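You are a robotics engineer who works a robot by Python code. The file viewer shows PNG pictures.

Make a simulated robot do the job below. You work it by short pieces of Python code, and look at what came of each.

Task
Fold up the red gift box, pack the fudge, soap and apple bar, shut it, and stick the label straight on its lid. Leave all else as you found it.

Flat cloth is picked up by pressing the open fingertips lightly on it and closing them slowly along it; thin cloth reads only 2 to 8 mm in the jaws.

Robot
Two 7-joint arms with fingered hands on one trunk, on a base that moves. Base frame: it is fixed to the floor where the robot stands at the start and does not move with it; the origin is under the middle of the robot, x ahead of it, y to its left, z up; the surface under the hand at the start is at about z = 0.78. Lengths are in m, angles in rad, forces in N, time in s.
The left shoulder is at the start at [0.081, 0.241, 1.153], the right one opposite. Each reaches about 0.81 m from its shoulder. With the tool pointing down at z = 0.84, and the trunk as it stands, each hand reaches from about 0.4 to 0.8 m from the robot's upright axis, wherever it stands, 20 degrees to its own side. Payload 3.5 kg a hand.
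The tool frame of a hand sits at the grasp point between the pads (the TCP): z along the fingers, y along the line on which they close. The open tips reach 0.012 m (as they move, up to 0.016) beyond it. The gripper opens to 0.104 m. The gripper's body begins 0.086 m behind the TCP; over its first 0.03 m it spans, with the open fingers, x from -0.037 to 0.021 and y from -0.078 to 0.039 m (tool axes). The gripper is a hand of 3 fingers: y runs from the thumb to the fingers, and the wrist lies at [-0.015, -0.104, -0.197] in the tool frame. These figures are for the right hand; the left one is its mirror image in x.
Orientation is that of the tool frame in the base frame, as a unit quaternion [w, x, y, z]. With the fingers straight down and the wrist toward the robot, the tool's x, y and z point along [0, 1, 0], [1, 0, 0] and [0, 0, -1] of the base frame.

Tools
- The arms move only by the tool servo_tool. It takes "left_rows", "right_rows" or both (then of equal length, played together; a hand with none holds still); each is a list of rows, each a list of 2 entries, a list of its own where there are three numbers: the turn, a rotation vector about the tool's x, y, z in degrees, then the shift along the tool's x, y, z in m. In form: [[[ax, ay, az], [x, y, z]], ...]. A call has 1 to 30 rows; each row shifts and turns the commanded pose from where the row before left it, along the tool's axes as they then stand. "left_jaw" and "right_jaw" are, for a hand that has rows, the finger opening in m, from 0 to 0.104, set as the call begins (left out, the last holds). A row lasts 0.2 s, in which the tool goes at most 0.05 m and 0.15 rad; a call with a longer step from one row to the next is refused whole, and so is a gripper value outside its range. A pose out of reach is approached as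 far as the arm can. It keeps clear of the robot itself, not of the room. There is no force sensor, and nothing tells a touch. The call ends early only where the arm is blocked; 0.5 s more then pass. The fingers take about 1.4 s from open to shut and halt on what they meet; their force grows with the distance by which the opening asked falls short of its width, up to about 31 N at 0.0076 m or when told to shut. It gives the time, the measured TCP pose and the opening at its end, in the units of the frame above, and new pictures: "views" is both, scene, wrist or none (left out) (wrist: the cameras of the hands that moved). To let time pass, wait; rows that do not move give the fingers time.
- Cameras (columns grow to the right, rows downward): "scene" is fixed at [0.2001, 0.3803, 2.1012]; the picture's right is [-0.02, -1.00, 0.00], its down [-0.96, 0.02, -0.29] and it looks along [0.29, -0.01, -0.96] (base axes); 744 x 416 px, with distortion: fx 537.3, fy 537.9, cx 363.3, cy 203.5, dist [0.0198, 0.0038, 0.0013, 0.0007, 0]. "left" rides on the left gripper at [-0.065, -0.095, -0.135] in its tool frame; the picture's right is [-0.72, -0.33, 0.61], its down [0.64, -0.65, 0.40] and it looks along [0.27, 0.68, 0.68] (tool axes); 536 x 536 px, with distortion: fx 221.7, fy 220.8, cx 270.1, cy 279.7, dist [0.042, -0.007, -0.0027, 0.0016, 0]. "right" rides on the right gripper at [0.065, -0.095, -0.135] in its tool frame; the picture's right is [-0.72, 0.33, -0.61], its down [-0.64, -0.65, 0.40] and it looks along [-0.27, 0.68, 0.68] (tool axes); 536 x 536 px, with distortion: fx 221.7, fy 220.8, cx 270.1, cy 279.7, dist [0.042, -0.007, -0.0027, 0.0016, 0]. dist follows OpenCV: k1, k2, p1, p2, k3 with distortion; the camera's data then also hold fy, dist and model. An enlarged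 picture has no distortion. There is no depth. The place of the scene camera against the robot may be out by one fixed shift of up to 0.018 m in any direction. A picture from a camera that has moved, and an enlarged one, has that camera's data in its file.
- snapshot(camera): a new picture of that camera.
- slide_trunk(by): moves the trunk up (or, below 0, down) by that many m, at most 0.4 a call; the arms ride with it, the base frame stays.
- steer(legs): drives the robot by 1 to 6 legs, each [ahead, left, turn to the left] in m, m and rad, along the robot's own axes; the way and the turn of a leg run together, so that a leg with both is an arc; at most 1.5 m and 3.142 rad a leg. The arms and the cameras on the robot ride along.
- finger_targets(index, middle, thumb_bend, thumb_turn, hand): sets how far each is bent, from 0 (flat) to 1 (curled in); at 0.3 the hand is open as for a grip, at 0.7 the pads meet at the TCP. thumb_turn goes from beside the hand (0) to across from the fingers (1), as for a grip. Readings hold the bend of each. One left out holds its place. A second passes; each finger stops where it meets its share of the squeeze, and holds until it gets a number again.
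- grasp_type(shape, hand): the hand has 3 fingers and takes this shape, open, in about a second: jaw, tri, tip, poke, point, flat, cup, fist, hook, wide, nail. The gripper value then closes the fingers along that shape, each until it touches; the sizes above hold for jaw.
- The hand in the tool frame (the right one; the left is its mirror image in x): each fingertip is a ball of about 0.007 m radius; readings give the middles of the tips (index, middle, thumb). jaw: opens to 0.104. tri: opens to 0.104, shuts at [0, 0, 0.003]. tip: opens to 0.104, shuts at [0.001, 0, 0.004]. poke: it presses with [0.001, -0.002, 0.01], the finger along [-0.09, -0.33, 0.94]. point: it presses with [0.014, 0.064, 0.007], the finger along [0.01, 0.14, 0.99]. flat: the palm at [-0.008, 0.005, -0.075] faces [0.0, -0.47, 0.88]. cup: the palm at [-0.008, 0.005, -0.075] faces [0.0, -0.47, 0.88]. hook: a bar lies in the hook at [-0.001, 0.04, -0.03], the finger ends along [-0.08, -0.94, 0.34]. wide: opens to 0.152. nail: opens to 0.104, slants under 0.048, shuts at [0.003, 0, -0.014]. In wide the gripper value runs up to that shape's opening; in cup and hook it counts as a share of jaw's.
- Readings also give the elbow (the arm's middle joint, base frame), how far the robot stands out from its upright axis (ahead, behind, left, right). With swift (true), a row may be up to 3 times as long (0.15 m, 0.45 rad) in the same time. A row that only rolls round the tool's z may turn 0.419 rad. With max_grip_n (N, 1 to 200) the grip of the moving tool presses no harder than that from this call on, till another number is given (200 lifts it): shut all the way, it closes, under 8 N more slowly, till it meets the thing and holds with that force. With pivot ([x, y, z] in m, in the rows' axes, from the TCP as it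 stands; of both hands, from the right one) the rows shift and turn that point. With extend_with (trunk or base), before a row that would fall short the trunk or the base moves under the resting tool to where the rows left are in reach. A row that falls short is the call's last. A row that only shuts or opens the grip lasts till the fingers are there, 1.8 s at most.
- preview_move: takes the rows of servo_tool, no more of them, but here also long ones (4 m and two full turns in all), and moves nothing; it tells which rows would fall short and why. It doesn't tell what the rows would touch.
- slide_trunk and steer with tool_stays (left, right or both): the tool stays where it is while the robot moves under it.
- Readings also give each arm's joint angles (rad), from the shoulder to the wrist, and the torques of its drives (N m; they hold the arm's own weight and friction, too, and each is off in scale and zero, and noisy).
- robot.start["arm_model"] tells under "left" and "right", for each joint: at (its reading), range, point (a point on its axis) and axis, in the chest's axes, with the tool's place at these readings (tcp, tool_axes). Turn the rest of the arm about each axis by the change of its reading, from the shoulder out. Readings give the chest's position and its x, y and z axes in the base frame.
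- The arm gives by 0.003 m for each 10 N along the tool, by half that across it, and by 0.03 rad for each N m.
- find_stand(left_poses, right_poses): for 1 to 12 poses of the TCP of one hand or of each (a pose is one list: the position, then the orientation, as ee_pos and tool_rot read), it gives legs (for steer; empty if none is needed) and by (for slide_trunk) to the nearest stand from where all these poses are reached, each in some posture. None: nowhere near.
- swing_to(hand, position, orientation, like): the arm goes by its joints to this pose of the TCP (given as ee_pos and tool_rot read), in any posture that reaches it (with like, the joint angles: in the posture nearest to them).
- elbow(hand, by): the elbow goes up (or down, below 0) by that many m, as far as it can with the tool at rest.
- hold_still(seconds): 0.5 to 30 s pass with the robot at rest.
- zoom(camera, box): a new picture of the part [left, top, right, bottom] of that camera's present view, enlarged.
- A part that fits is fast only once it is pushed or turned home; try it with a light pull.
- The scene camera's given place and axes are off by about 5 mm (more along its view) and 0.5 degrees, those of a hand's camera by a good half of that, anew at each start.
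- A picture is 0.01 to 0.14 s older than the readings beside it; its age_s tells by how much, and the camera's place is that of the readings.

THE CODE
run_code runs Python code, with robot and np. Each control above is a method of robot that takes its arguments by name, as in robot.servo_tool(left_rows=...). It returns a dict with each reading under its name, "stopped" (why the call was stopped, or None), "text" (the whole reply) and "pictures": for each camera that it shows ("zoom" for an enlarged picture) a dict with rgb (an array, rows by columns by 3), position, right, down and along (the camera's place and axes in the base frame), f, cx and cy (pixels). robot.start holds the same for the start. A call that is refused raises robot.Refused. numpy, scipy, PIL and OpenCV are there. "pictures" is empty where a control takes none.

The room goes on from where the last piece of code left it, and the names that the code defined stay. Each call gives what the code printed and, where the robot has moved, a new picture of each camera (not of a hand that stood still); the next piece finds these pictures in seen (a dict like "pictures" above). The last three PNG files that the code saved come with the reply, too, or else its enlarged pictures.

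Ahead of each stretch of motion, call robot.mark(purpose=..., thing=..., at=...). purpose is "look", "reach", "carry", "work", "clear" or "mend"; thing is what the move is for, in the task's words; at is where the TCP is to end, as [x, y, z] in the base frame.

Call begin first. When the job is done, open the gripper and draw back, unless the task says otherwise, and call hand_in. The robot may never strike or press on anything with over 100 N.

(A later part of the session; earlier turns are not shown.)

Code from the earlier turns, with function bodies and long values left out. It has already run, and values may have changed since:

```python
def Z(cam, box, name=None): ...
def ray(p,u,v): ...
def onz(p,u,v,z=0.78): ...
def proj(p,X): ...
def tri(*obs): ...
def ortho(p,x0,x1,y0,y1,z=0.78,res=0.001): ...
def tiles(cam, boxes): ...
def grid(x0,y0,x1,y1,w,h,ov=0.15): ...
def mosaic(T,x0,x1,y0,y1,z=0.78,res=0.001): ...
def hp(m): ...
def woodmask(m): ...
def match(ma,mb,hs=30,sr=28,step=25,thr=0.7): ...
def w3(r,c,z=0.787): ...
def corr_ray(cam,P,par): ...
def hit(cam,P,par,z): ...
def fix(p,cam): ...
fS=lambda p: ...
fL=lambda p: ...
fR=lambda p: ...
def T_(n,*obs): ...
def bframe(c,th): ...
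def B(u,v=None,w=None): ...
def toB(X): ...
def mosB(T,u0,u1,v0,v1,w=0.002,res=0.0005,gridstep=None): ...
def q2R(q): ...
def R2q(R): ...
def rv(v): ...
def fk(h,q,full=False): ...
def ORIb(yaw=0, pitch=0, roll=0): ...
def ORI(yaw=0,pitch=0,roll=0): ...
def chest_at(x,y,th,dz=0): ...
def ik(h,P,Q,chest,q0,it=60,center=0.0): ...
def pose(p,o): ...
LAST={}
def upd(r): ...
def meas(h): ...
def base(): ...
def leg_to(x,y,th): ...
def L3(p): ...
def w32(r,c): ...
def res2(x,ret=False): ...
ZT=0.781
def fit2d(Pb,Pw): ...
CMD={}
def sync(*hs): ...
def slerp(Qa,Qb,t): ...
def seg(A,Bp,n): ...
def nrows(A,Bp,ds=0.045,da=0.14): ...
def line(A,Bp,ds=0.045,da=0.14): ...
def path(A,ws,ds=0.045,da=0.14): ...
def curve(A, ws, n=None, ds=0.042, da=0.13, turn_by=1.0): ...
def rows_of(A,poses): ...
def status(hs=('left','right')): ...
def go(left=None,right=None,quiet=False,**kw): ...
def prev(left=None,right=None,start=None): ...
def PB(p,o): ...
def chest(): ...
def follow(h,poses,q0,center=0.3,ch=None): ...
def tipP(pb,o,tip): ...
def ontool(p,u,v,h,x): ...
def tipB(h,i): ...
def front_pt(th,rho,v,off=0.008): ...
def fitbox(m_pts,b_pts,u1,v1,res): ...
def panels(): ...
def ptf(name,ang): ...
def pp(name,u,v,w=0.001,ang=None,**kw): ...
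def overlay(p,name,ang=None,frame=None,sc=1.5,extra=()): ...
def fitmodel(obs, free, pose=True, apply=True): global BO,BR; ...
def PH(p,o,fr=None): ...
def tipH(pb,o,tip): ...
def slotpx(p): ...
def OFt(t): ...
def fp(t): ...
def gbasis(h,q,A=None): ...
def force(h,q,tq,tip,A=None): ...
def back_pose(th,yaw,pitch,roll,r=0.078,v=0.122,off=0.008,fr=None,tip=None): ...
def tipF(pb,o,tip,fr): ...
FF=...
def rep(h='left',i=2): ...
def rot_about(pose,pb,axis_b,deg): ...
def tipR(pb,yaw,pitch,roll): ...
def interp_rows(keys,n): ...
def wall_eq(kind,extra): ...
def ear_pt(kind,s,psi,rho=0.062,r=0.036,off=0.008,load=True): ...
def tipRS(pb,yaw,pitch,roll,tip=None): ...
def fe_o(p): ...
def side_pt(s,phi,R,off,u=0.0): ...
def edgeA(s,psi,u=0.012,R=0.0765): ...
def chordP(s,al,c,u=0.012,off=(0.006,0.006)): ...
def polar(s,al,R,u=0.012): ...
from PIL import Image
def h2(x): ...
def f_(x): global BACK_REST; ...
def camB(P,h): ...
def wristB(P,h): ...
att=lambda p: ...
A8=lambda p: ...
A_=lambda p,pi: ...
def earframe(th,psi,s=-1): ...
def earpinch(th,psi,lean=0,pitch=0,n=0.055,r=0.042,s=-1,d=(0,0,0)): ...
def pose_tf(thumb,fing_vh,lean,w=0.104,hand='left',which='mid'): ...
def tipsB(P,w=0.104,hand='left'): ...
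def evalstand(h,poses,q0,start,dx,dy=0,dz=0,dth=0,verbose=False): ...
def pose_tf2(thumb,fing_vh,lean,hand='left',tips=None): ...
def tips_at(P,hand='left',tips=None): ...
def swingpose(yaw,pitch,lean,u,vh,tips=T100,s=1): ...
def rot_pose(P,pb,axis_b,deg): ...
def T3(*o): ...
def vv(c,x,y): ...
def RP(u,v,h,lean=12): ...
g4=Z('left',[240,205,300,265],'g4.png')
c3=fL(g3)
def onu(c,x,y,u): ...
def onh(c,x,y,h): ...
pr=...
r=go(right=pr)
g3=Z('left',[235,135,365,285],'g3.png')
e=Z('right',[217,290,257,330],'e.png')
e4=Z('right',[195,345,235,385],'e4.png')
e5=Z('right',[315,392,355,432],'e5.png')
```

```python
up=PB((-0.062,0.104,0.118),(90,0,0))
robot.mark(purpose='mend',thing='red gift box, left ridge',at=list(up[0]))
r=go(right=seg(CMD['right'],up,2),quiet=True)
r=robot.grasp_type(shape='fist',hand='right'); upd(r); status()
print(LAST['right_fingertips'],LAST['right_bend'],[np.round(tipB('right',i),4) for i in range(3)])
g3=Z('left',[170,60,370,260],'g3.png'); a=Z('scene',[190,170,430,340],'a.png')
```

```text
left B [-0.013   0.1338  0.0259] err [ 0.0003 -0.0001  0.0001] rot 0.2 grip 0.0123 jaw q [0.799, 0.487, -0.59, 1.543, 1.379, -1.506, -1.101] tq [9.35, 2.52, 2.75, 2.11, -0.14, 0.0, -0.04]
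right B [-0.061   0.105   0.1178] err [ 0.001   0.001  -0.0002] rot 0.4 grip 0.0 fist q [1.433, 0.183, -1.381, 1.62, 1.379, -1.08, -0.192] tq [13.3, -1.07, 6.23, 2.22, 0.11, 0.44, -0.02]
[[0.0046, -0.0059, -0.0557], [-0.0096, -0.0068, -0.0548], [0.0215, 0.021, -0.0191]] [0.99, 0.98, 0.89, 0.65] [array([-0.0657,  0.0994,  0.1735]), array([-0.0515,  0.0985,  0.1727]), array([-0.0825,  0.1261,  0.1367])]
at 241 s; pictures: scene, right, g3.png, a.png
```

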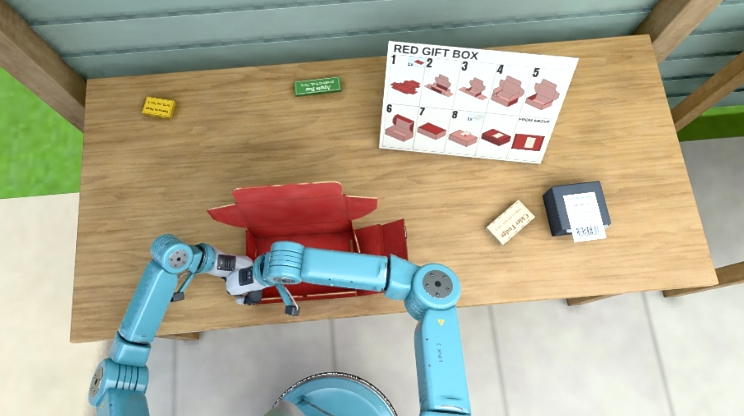

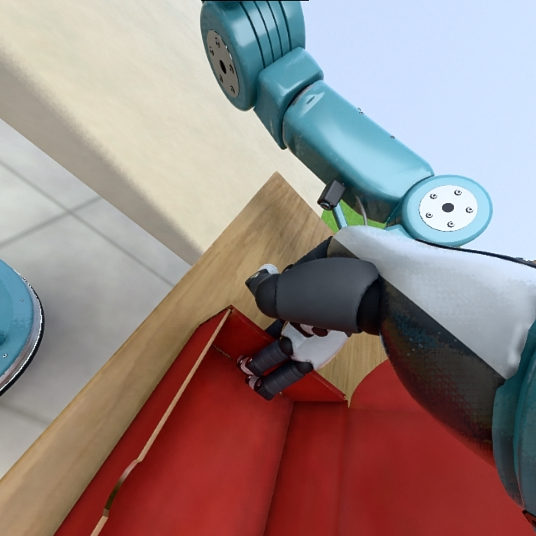

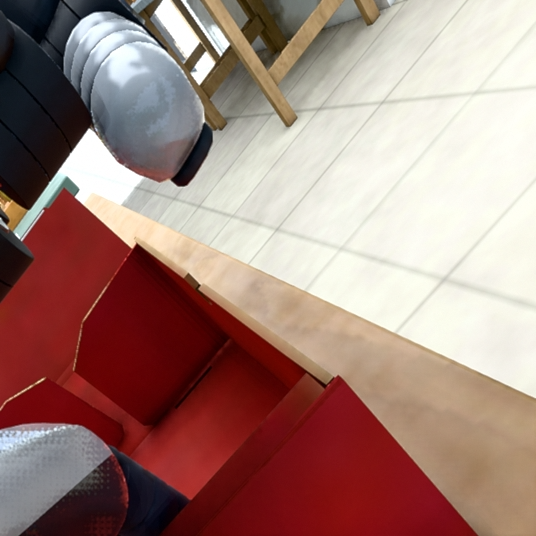

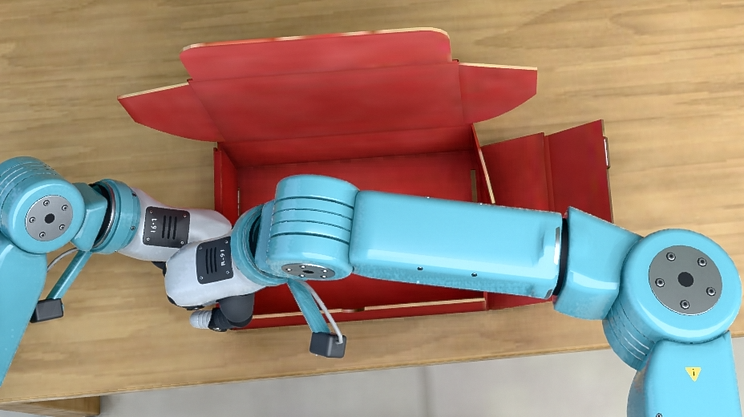

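```python
import inspect
s=robot.snapshot(camera='scene'); l=robot.snapshot(camera='left'); r=robot.snapshot(camera='right')
from PIL import Image
print(status.__doc__ if hasattr(status,'__doc__') else '')
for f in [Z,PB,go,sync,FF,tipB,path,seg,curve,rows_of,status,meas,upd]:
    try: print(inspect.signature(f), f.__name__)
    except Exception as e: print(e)
zs=Z('scene',[190,170,430,340],'zs.png')
Image.fromarray(l['pictures']['left']['rgb']).resize((1072,1072),Image.LANCZOS).save('l.png')
Image.fromarray(r['pictures']['right']['rgb']).resize((1072,1072),Image.LANCZOS).save('r.png')
status()
```

```text
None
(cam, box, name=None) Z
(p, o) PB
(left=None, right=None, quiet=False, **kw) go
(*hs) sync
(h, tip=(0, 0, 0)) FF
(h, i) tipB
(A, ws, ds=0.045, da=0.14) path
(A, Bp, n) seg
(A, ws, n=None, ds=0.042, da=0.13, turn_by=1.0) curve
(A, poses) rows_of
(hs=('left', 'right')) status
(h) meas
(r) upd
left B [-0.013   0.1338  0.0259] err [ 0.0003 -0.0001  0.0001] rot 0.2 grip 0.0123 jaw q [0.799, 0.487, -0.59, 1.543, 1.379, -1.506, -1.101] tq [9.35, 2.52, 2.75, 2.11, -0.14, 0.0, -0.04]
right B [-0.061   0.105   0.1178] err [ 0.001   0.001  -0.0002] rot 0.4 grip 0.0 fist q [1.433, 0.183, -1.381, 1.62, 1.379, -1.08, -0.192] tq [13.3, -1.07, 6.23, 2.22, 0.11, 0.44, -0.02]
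at 241 s; pictures: zs.png, l.png, r.png
```

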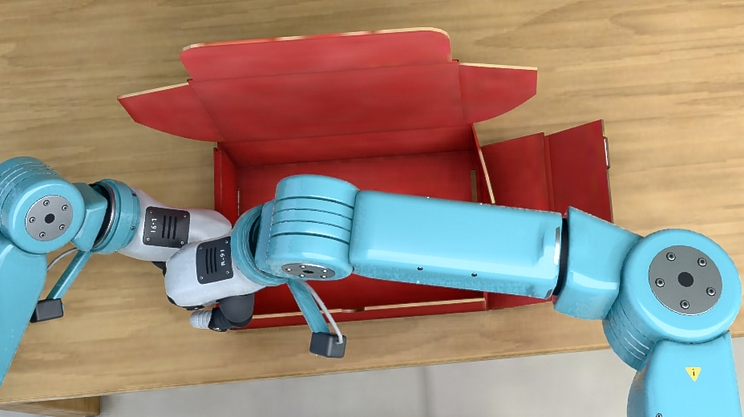

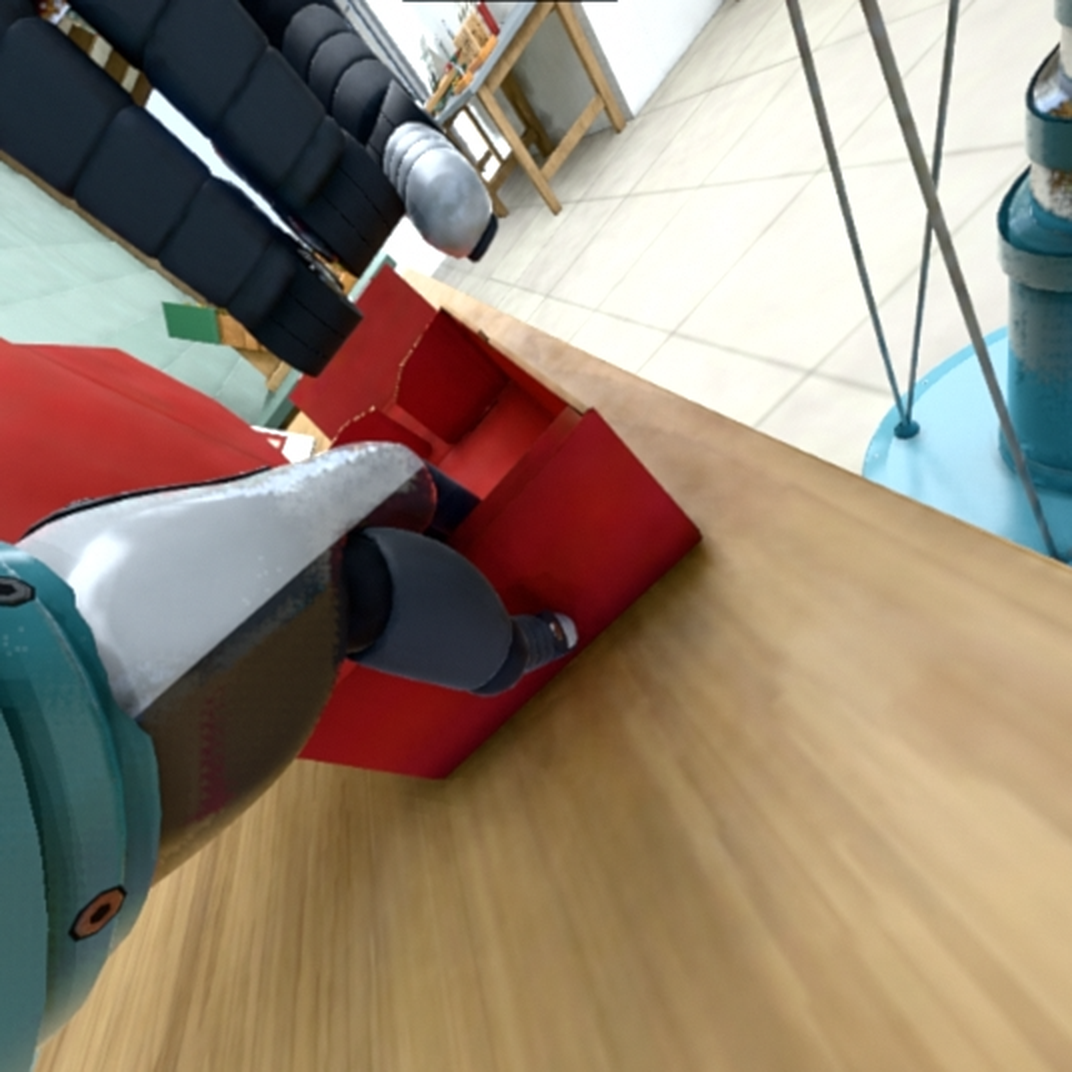

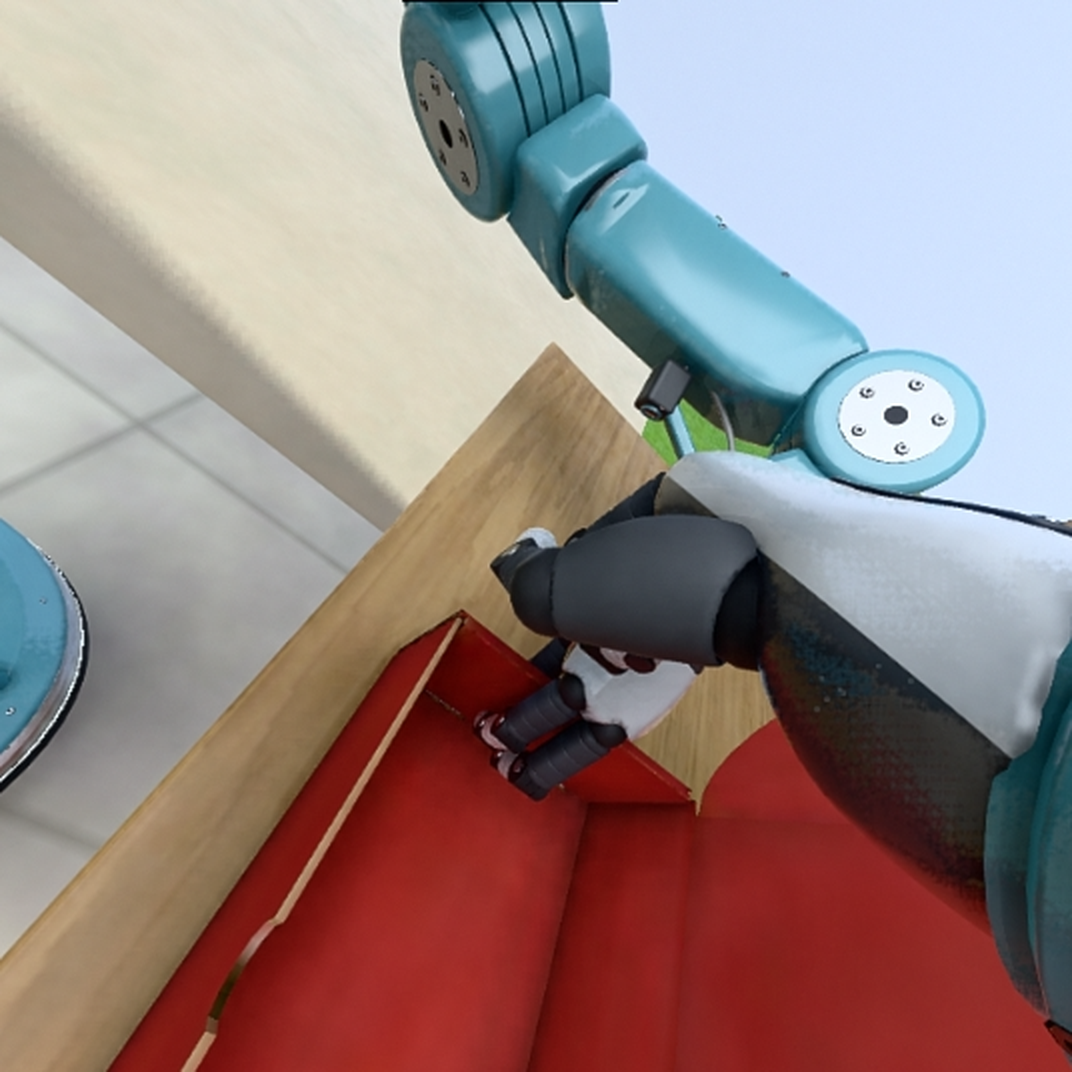

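```python
z1=Z('right',[195,290,275,370],'z1.png')
z2=Z('right',[265,345,365,425],'z2.png')
z3=Z('left',[210,160,330,280],'z3.png')
print(LAST.keys() if hasattr(LAST,'keys') else LAST)
```

```text
dict_keys(['stopped', 'text', 't', 'left_ee_pos', 'left_tool_rot', 'left_grip_width', 'left_shape', 'left_bend', 'left_fingertips', 'left_joint angles', 'left_joint torques', 'left_elbow', 'right_ee_pos', 'right_tool_rot', 'right_grip_width', 'right_shape', 'right_bend', 'right_fingertips', 'right_joint angles', 'right_joint torques', 'right_elbow', 'trunk travel left (down, up)', 'robot x, y, heading', 'stands out', 'chest position', 'chest axes', 'pictures'])
at 241 s; pictures: z1.png, z2.png, z3.png
```

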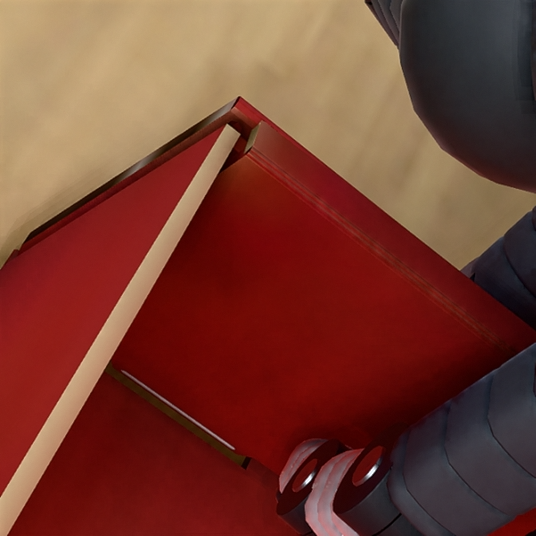

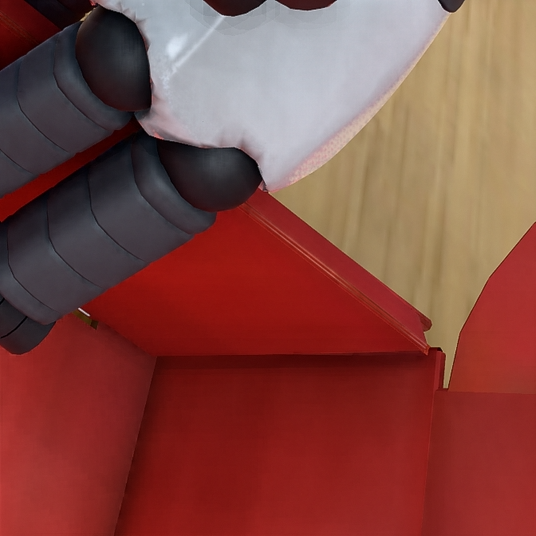

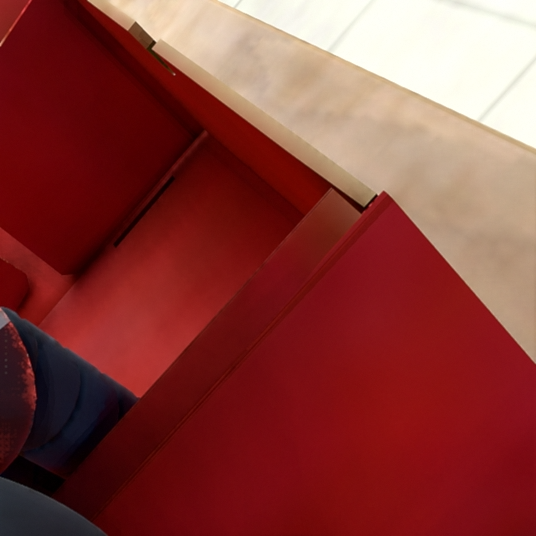

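```python
for k in ['left_bend','left_fingertips','right_bend','right_fingertips']: print(k,LAST[k])
print([np.round(tipB('left',i),4) for i in range(3)])
names=[k for k,v in globals().items() if not k.startswith('_')]
print(len(names)); print([k for k in names if callable(globals()[k])])
import dis
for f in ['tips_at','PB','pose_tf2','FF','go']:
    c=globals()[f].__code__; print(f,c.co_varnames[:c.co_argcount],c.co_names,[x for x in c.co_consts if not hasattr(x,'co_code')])
print(CMD)
```

```text
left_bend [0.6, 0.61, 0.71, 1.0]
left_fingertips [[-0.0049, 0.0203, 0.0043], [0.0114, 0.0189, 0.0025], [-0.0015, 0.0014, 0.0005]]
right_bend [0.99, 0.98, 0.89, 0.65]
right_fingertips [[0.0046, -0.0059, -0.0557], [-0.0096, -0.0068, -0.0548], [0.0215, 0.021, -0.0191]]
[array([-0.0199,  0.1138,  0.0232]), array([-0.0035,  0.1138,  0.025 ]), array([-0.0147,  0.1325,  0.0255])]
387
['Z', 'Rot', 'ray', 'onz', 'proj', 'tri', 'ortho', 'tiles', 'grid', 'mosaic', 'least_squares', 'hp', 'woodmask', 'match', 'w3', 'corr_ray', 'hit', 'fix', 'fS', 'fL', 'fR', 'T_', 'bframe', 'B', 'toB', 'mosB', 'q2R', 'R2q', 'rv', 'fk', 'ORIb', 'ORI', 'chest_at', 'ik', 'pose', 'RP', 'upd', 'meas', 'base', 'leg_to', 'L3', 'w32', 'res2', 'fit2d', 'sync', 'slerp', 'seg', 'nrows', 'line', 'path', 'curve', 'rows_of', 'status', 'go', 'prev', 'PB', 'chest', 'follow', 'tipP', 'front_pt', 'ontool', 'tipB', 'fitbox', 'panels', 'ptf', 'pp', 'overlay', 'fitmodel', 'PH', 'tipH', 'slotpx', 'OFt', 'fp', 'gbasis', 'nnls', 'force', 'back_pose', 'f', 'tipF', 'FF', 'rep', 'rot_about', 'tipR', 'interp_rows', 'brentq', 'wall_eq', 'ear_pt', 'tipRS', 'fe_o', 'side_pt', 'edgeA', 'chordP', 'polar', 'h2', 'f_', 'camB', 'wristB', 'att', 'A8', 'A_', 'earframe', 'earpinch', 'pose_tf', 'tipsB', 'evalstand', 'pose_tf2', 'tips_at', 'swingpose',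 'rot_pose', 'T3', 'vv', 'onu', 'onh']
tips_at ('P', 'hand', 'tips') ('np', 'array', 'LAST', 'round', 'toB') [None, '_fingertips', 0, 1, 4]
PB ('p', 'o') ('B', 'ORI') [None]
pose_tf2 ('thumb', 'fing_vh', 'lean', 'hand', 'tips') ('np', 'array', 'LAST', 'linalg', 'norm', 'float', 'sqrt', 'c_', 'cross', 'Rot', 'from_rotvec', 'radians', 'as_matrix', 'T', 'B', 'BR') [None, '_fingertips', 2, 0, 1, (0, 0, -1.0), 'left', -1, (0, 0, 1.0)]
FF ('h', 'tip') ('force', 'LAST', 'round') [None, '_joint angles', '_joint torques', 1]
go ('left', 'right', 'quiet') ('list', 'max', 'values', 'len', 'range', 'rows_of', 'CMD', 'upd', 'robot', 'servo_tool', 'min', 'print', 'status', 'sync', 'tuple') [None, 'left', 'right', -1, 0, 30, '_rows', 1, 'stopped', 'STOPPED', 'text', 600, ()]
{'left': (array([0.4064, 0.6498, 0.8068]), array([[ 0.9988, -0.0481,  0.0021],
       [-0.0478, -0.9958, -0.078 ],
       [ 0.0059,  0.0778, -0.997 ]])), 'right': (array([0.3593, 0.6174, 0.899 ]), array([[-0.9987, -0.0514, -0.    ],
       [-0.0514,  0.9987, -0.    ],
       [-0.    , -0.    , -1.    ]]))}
at 241 s; pictures: none, as the robot has not moved
```

```python
z1a=z1; 
P0=(CMD['left'][0].copy(),CMD['left'][1].copy())
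def dn(P,d): return (P[0]-np.array([0,0,d]),P[1])
print('F0',FF('left'))
robot.mark(purpose='work',thing='red gift box: press left inner wall down into its slots',at=list(map(float,dn(P0,0.024)[0])))
r=go(left=[dn(P0,0.006),dn(P0,0.012),dn(P0,0.016),dn(P0,0.019)],left_jaw=0.0,max_grip_n=10)
print('F',FF('left'),LAST['left_bend'],[np.round(tipB('left',i),4) for i in range(3)])
z1=Z('right',[195,290,275,370],'z1.png')
z2=Z('right',[265,345,365,425],'z2.png')
z3=Z('left',[200,150,330,280],'z3.png')
```

```text
F0 [ 0.5  0.  -5.5]
left B [-0.0118  0.1329  0.0126] err [ 0.0015 -0.0011  0.0058] rot 0.5 grip 0.0124 jaw q [0.785, 0.478, -0.595, 1.508, 1.372, -1.48, -1.141] tq [6.7, 3.25, 1.16, 0.4, -1.37, -0.37, -0.1]
F [  1.2   1.3 -13.2] [0.6, 0.61, 0.73, 1.0] [array([-0.0198,  0.112 ,  0.0108]), array([-0.0023,  0.1128,  0.0118]), array([-0.0131,  0.132 ,  0.012 ])]
at 242 s; pictures: scene, left, z1.png, z2.png, z3.png
```

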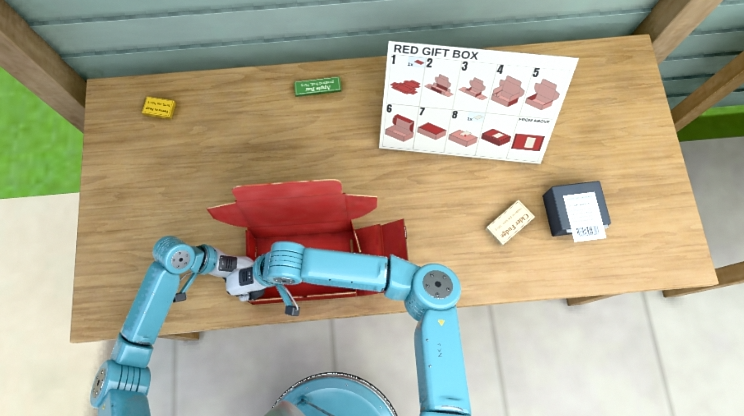

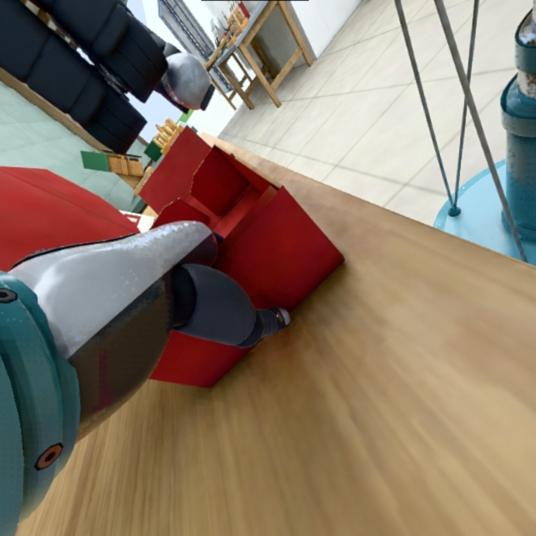

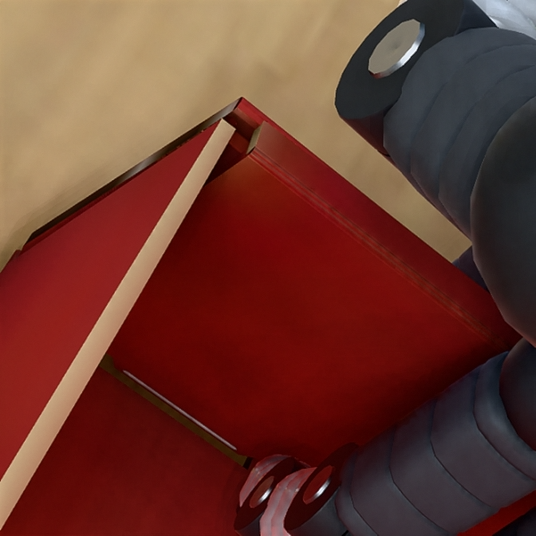

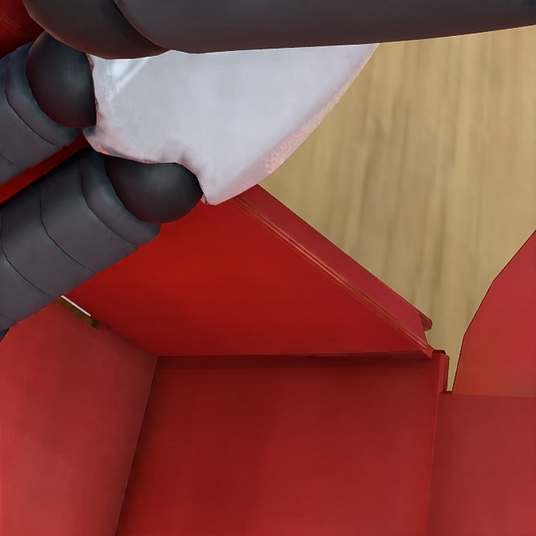

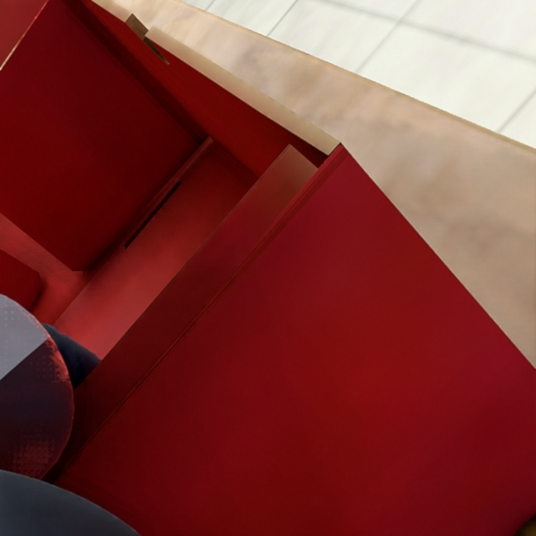

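```python
z1b=z1; z2b=z2; z3b=z3
r=go(left=[dn(P0,0.024),dn(P0,0.030)])
print('F',FF('left'),LAST['left_bend'],[np.round(tipB('left',i),4) for i in range(3)])
z1=Z('right',[195,290,275,370],'z1.png')
z2=Z('right',[265,345,365,425],'z2.png')
z3=Z('left',[200,150,330,280],'z3.png')
```

```text
left B [-0.013   0.1313  0.0102] err [ 0.0004 -0.0026  0.0144] rot 1.5 grip 0.0128 jaw q [0.78, 0.475, -0.59, 1.492, 1.384, -1.473, -1.161] tq [-1.42, 4.97, -3.21, -4.12, -4.4, -0.79, -0.52]
F [  4.2   1.4 -35.2] [0.61, 0.62, 0.73, 1.0] [array([-0.0208,  0.1125,  0.0092]), array([-0.0035,  0.1112,  0.0098]), array([-0.0142,  0.1316,  0.0099])]
at 243 s; pictures: scene, z1.png, z2.png, z3.png
```

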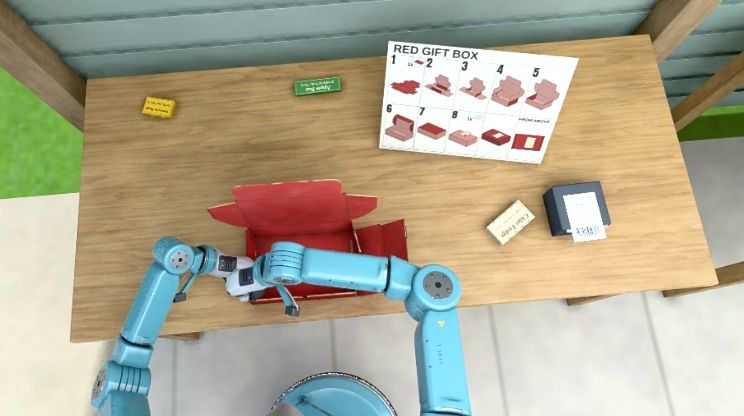

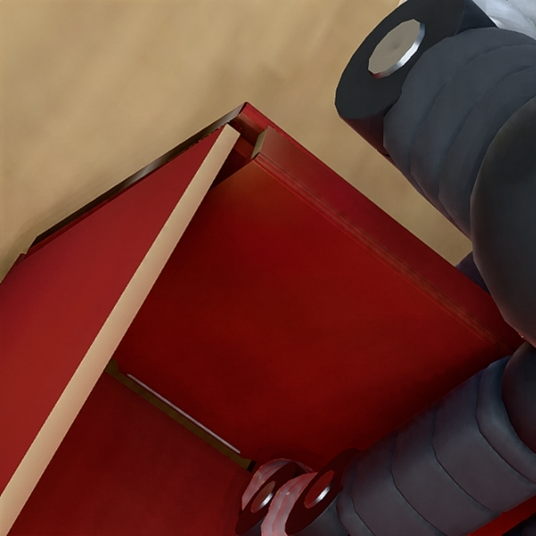

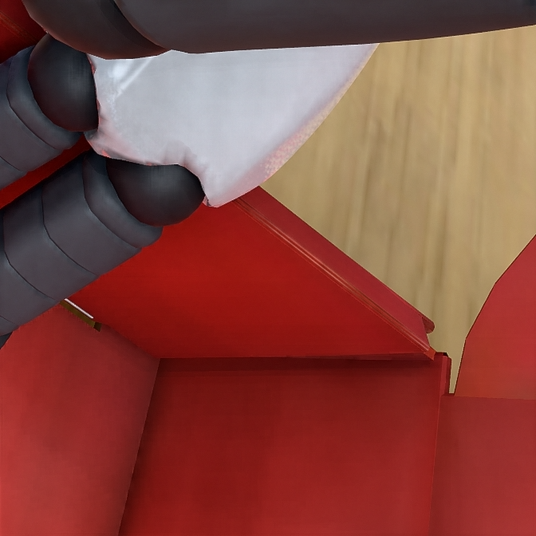

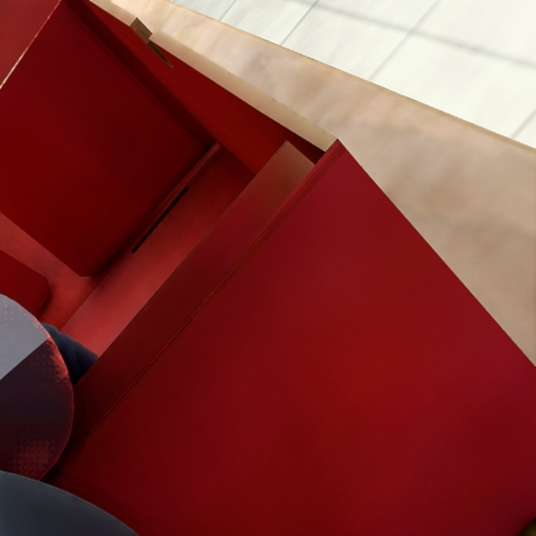

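```python
def crop(p,box,k,name):
    im=Image.fromarray(p['rgb']).crop(box); im=im.resize((im.width*k,im.height*k),Image.BICUBIC)
    a=np.array(im).astype(float); a=255*(a/255)**0.7
    Image.fromarray(a.astype(np.uint8)).save(name)
print(z1.keys(), z1['f'], z3['f'])
crop(z1,(200,80,320,200),8,'c1.png')
crop(z3,(250,110,370,230),8,'c3.png')
crop(z1,(90,340,290,500),6,'c2.png')
```

```text
dict_keys(['position', 'right', 'down', 'along', 'f', 'cx', 'cy', 'age_s', 'rgb']) 1486.0 917.2
at 243 s; pictures: c1.png, c3.png, c2.png
```

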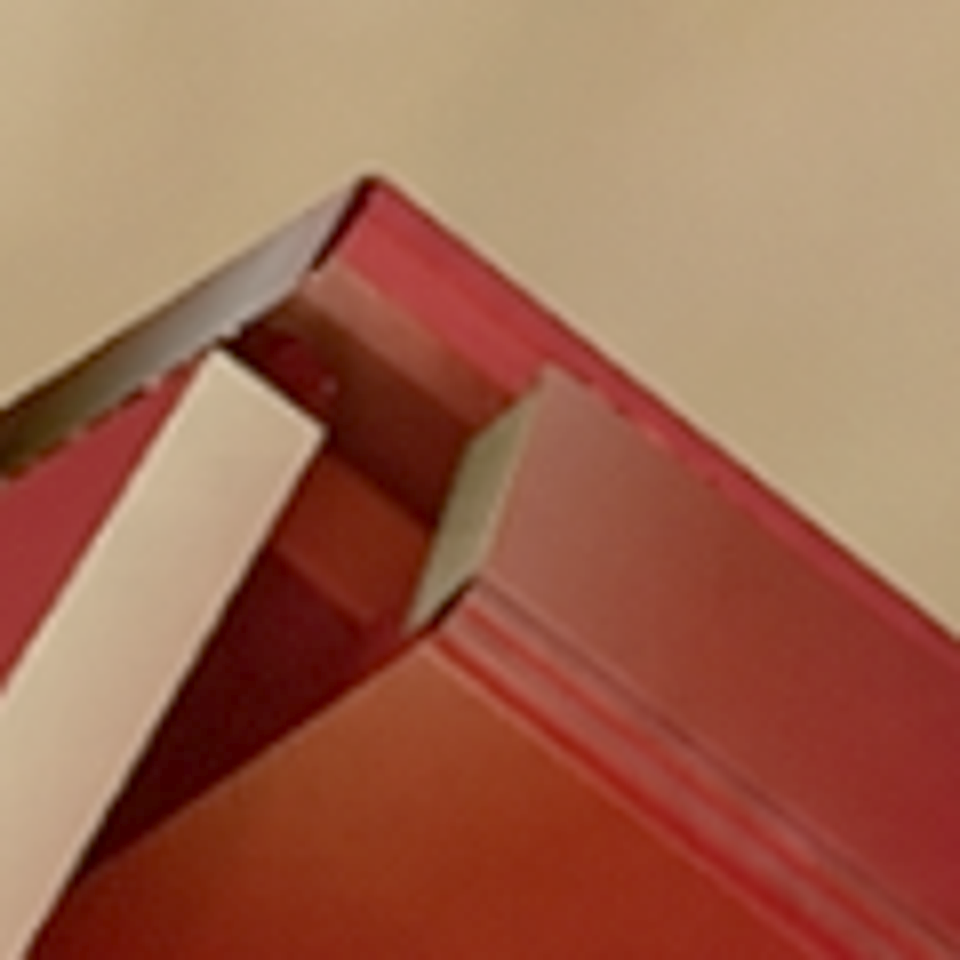

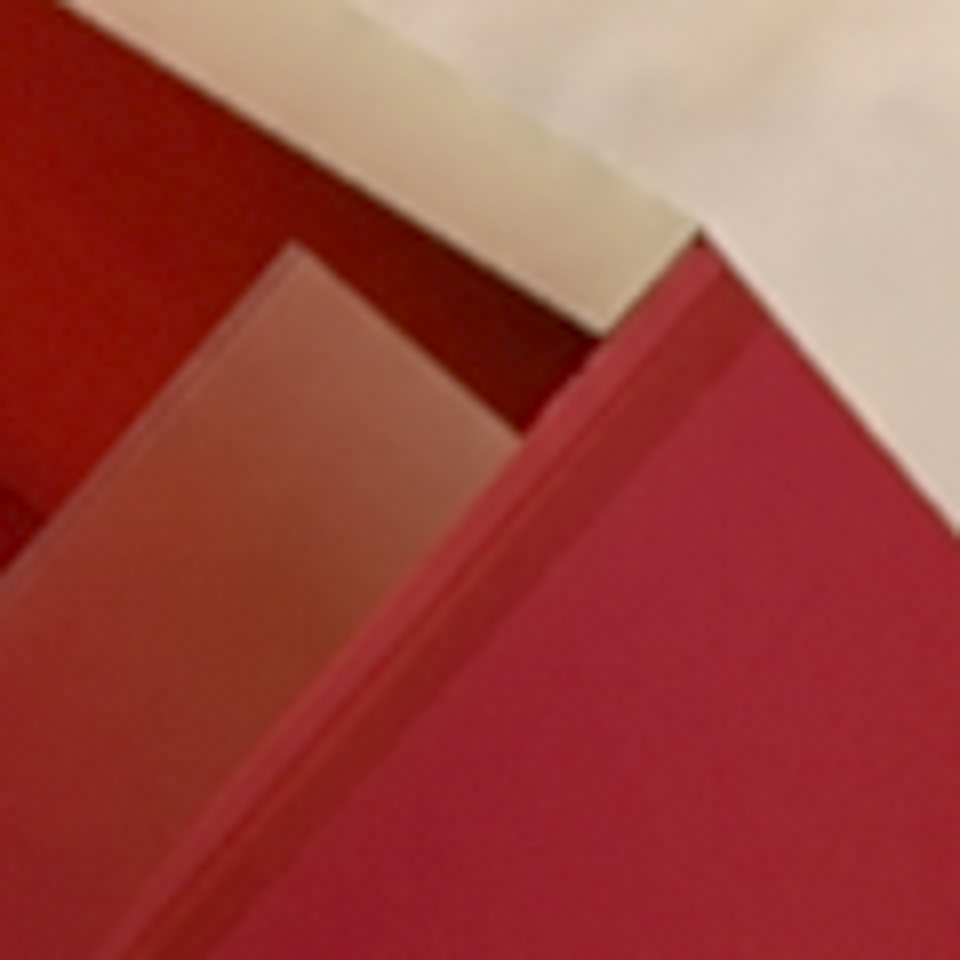

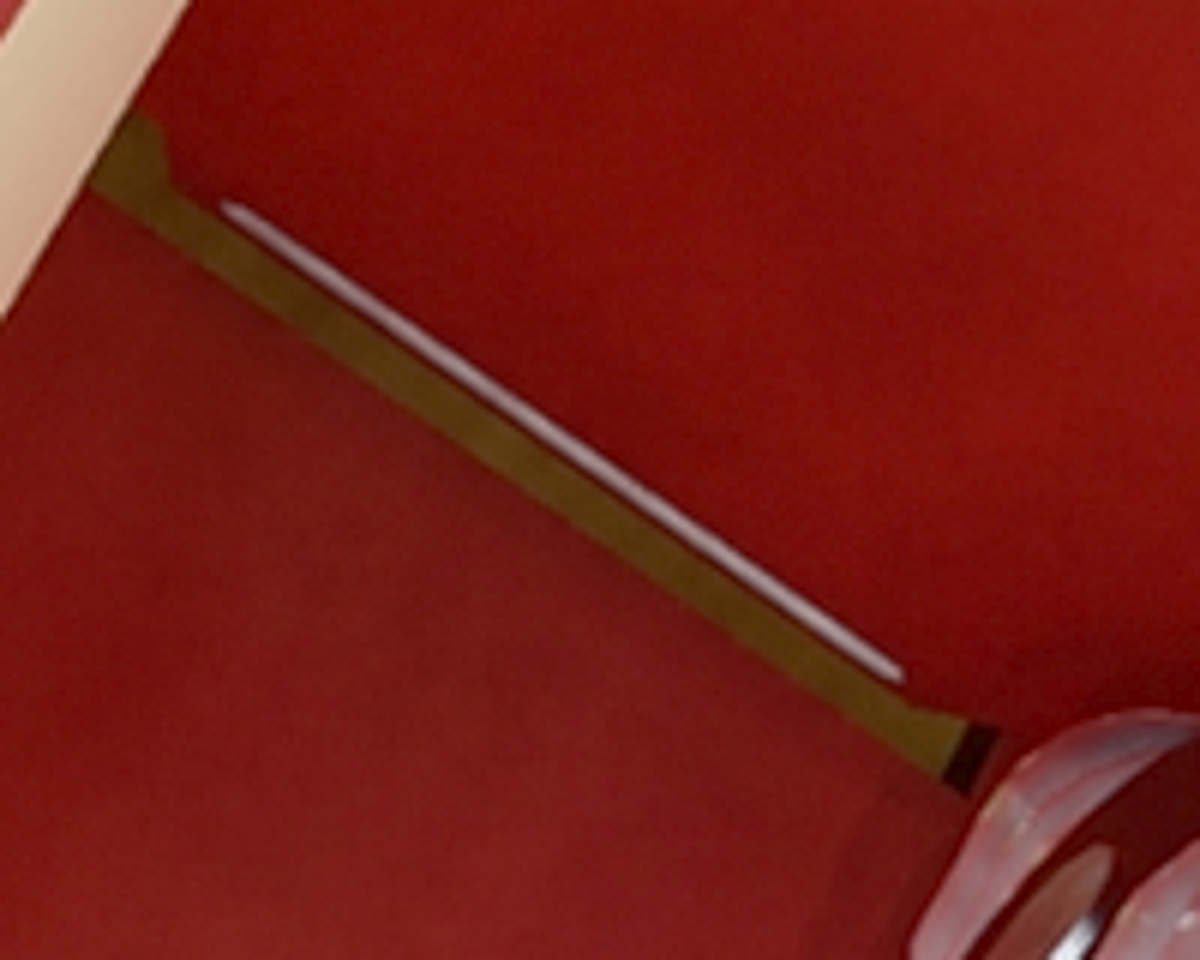

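```python
robot.mark(purpose='reach',thing='red gift box: top of the left inner wall',at=list(map(float,B([-0.058,0.09,0.11]))))
r=go(left=[dn(P0,0.018)])
r=robot.grasp_type(shape='hook',hand='right'); upd(r)
print(LAST['right_bend'],LAST['right_fingertips'],[np.round(tipB('right',i),4) for i in range(3)])
status()
l=robot.snapshot(camera='left')
zl=Z('left',[0,0,260,260],'zl.png')
r_=robot.snapshot(camera='right')
Image.fromarray(r_['pictures']['right']['rgb']).resize((1072,1072),Image.LANCZOS).save('r.png')
```

```text
left B [-0.0128  0.1334  0.0115] err [ 0.0006 -0.0005  0.0037] rot 0.5 grip 0.0119 jaw q [0.784, 0.478, -0.593, 1.508, 1.374, -1.48, -1.14] tq [6.56, 3.32, 1.11, 0.92, -1.26, -0.74, -0.08]
[0.57, 0.5, 0.78, 0.13] [[0.0085, 0.0349, -0.0153], [-0.0097, 0.0395, -0.0081], [0.0486, 0.049, -0.0423]] [array([-0.0686,  0.1405,  0.1313]), array([-0.0504,  0.145 ,  0.124 ]), array([-0.1086,  0.1548,  0.1583])]
left B [-0.0128  0.1333  0.0116] err [ 0.0006 -0.0006  0.0038] rot 0.5 grip 0.0118 jaw q [0.784, 0.478, -0.595, 1.51, 1.372, -1.48, -1.14] tq [6.16, 3.54, 1.17, 0.62, -1.17, -0.74, -0.07]
right B [-0.0602  0.1055  0.1161] err [ 0.0018  0.0015 -0.0019] rot 0.3 grip 0.0399 hook q [1.431, 0.183, -1.377, 1.613, 1.388, -1.08, -0.199] tq [13.38, -1.17, 6.14, 2.07, 0.2, 0.51, 0.03]
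at 245 s; pictures: scene, right, zl.png, r.png
```

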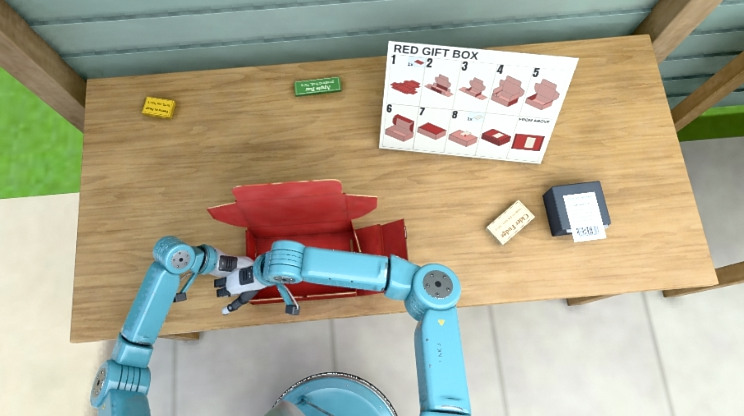

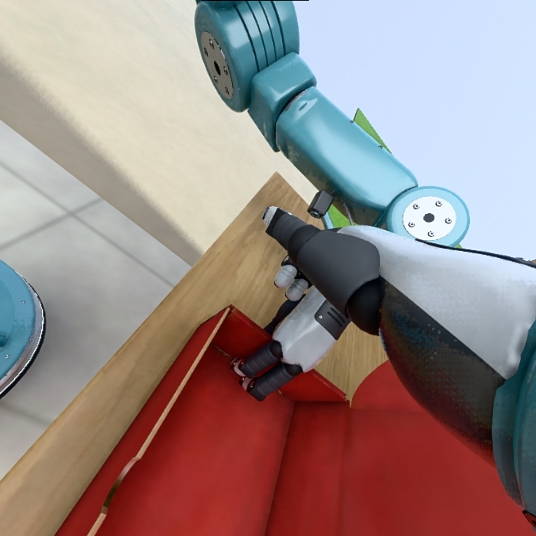

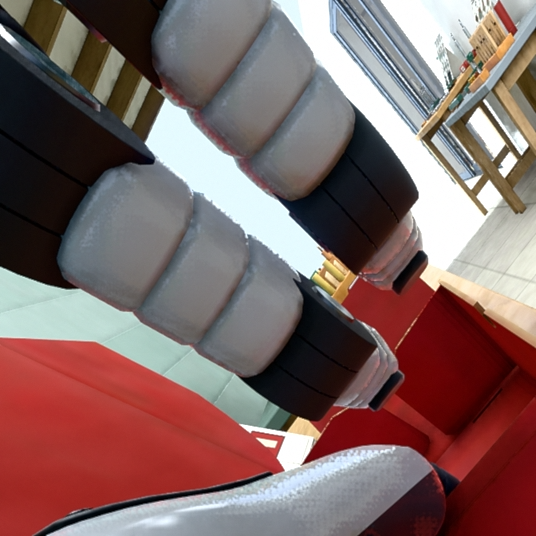

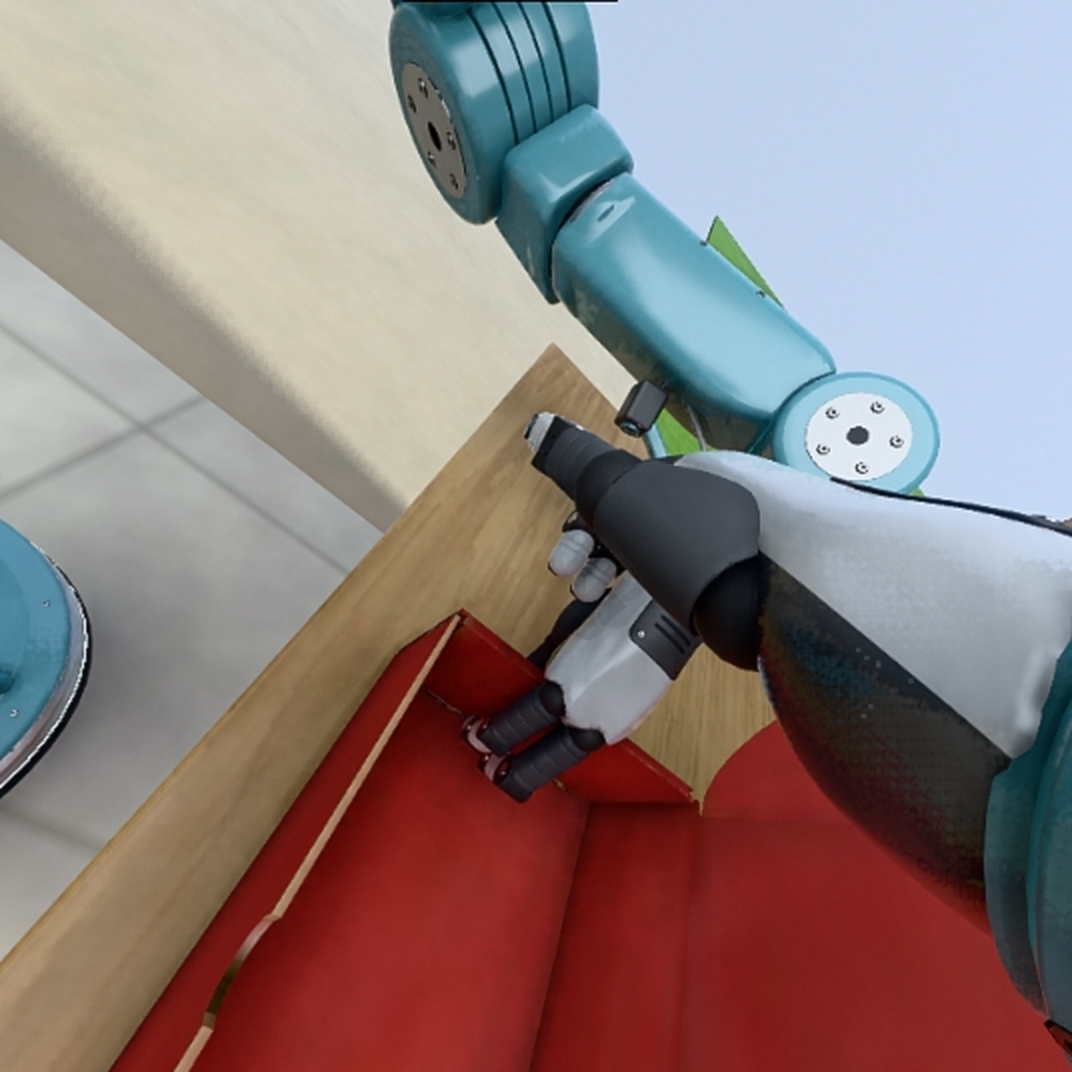

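```python
zr=Z('right',[255,235,345,325],'zr.png')
Pm=meas('right')
def totool(p,P): return P[1].T@(np.array(p)-P[0])
import traceback
for i in range(2):
    w=Pm[0]+Pm[1]@np.array(LAST['right_fingertips'][i])
    print(i,'in zl',np.round(proj(fL(zl),w),0),'in zr',np.round(proj(fR(zr),w),0))
print('camL',np.round(toB(fL(zl)['position']),3),'camR',np.round(toB(fR(zr)['position']),3))
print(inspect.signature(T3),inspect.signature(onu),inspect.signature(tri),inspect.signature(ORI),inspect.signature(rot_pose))
```

```text
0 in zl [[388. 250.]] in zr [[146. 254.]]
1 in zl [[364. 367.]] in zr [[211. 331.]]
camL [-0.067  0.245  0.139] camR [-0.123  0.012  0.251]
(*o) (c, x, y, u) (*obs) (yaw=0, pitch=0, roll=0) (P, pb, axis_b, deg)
at 245 s; pictures: zr.png
```

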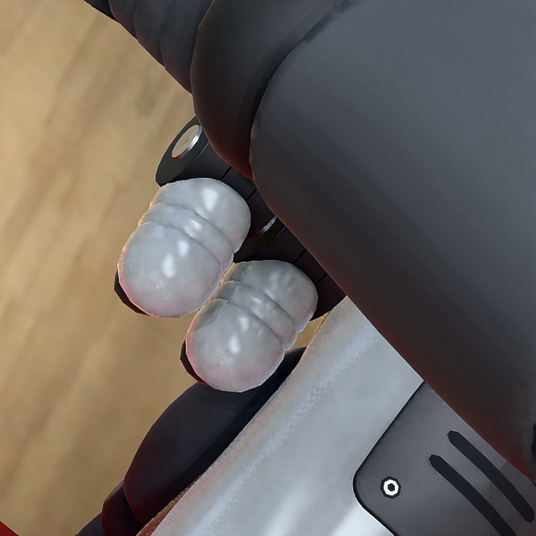

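```python
L_=fL(zl); R_=fR(zr)
for nm,a,b in [('i tip',(392,252),(166,268)),('i dip',(352,190),(212,170)),('m tip',(366,366),(234,342)),('m dip',(310,348),(290,260))]:
    p=T3((L_,)+a,(R_,)+b); print(nm,p)
    q=p[0] if isinstance(p,tuple) else p
    print('   tool',np.round(totool(B(q),Pm),4))
```

```text
i tip [-0.0671  0.1402  0.1314]
   tool [ 0.007   0.0346 -0.0154]
i dip [-0.0698  0.1524  0.1403]
   tool [ 0.0098  0.0468 -0.0244]
m tip [-0.0489  0.1444  0.1249]
   tool [-0.0112  0.0389 -0.009 ]
m dip [-0.0486  0.157   0.1338]
   tool [-0.0115  0.0514 -0.0179]
at 245 s; pictures: none, as the robot has not moved
```

```python
r=robot.finger_targets(index=1.0,middle=1.0,hand='right'); upd(r)
print(LAST['right_bend'],LAST['right_fingertips'],LAST['right_shape'])
Pm=meas('right')
zl=Z('left',[40,20,260,240],'zl.png'); zr=Z('right',[255,250,365,360],'zr.png')
for i in range(2):
    w=Pm[0]+Pm[1]@np.array(LAST['right_fingertips'][i])
    print(i,'in zl',np.round(proj(fL(zl),w),0),'in zr',np.round(proj(fR(zr),w),0))
print([j['range'] for j in robot.start['arm_model']['right']['joints']] if 'joints' in robot.start['arm_model']['right'] else robot.start['arm_model']['right'].keys())
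```

```text
[0.88, 0.85, 0.78, 0.13] [[0.0059, -0.0027, -0.0393], [-0.0093, -0.0042, -0.0323], [0.0501, 0.0479, -0.0423]] fingers
0 in zl [[218. 136.]] in zr [[168. 257.]]
1 in zl [[212. 244.]] in zr [[208. 348.]]
dict_keys(['at', 'range', 'point', 'axis', 'slides', 'tcp', 'tool_axes'])
at 246 s; pictures: scene, right, zl.png, zr.png
```

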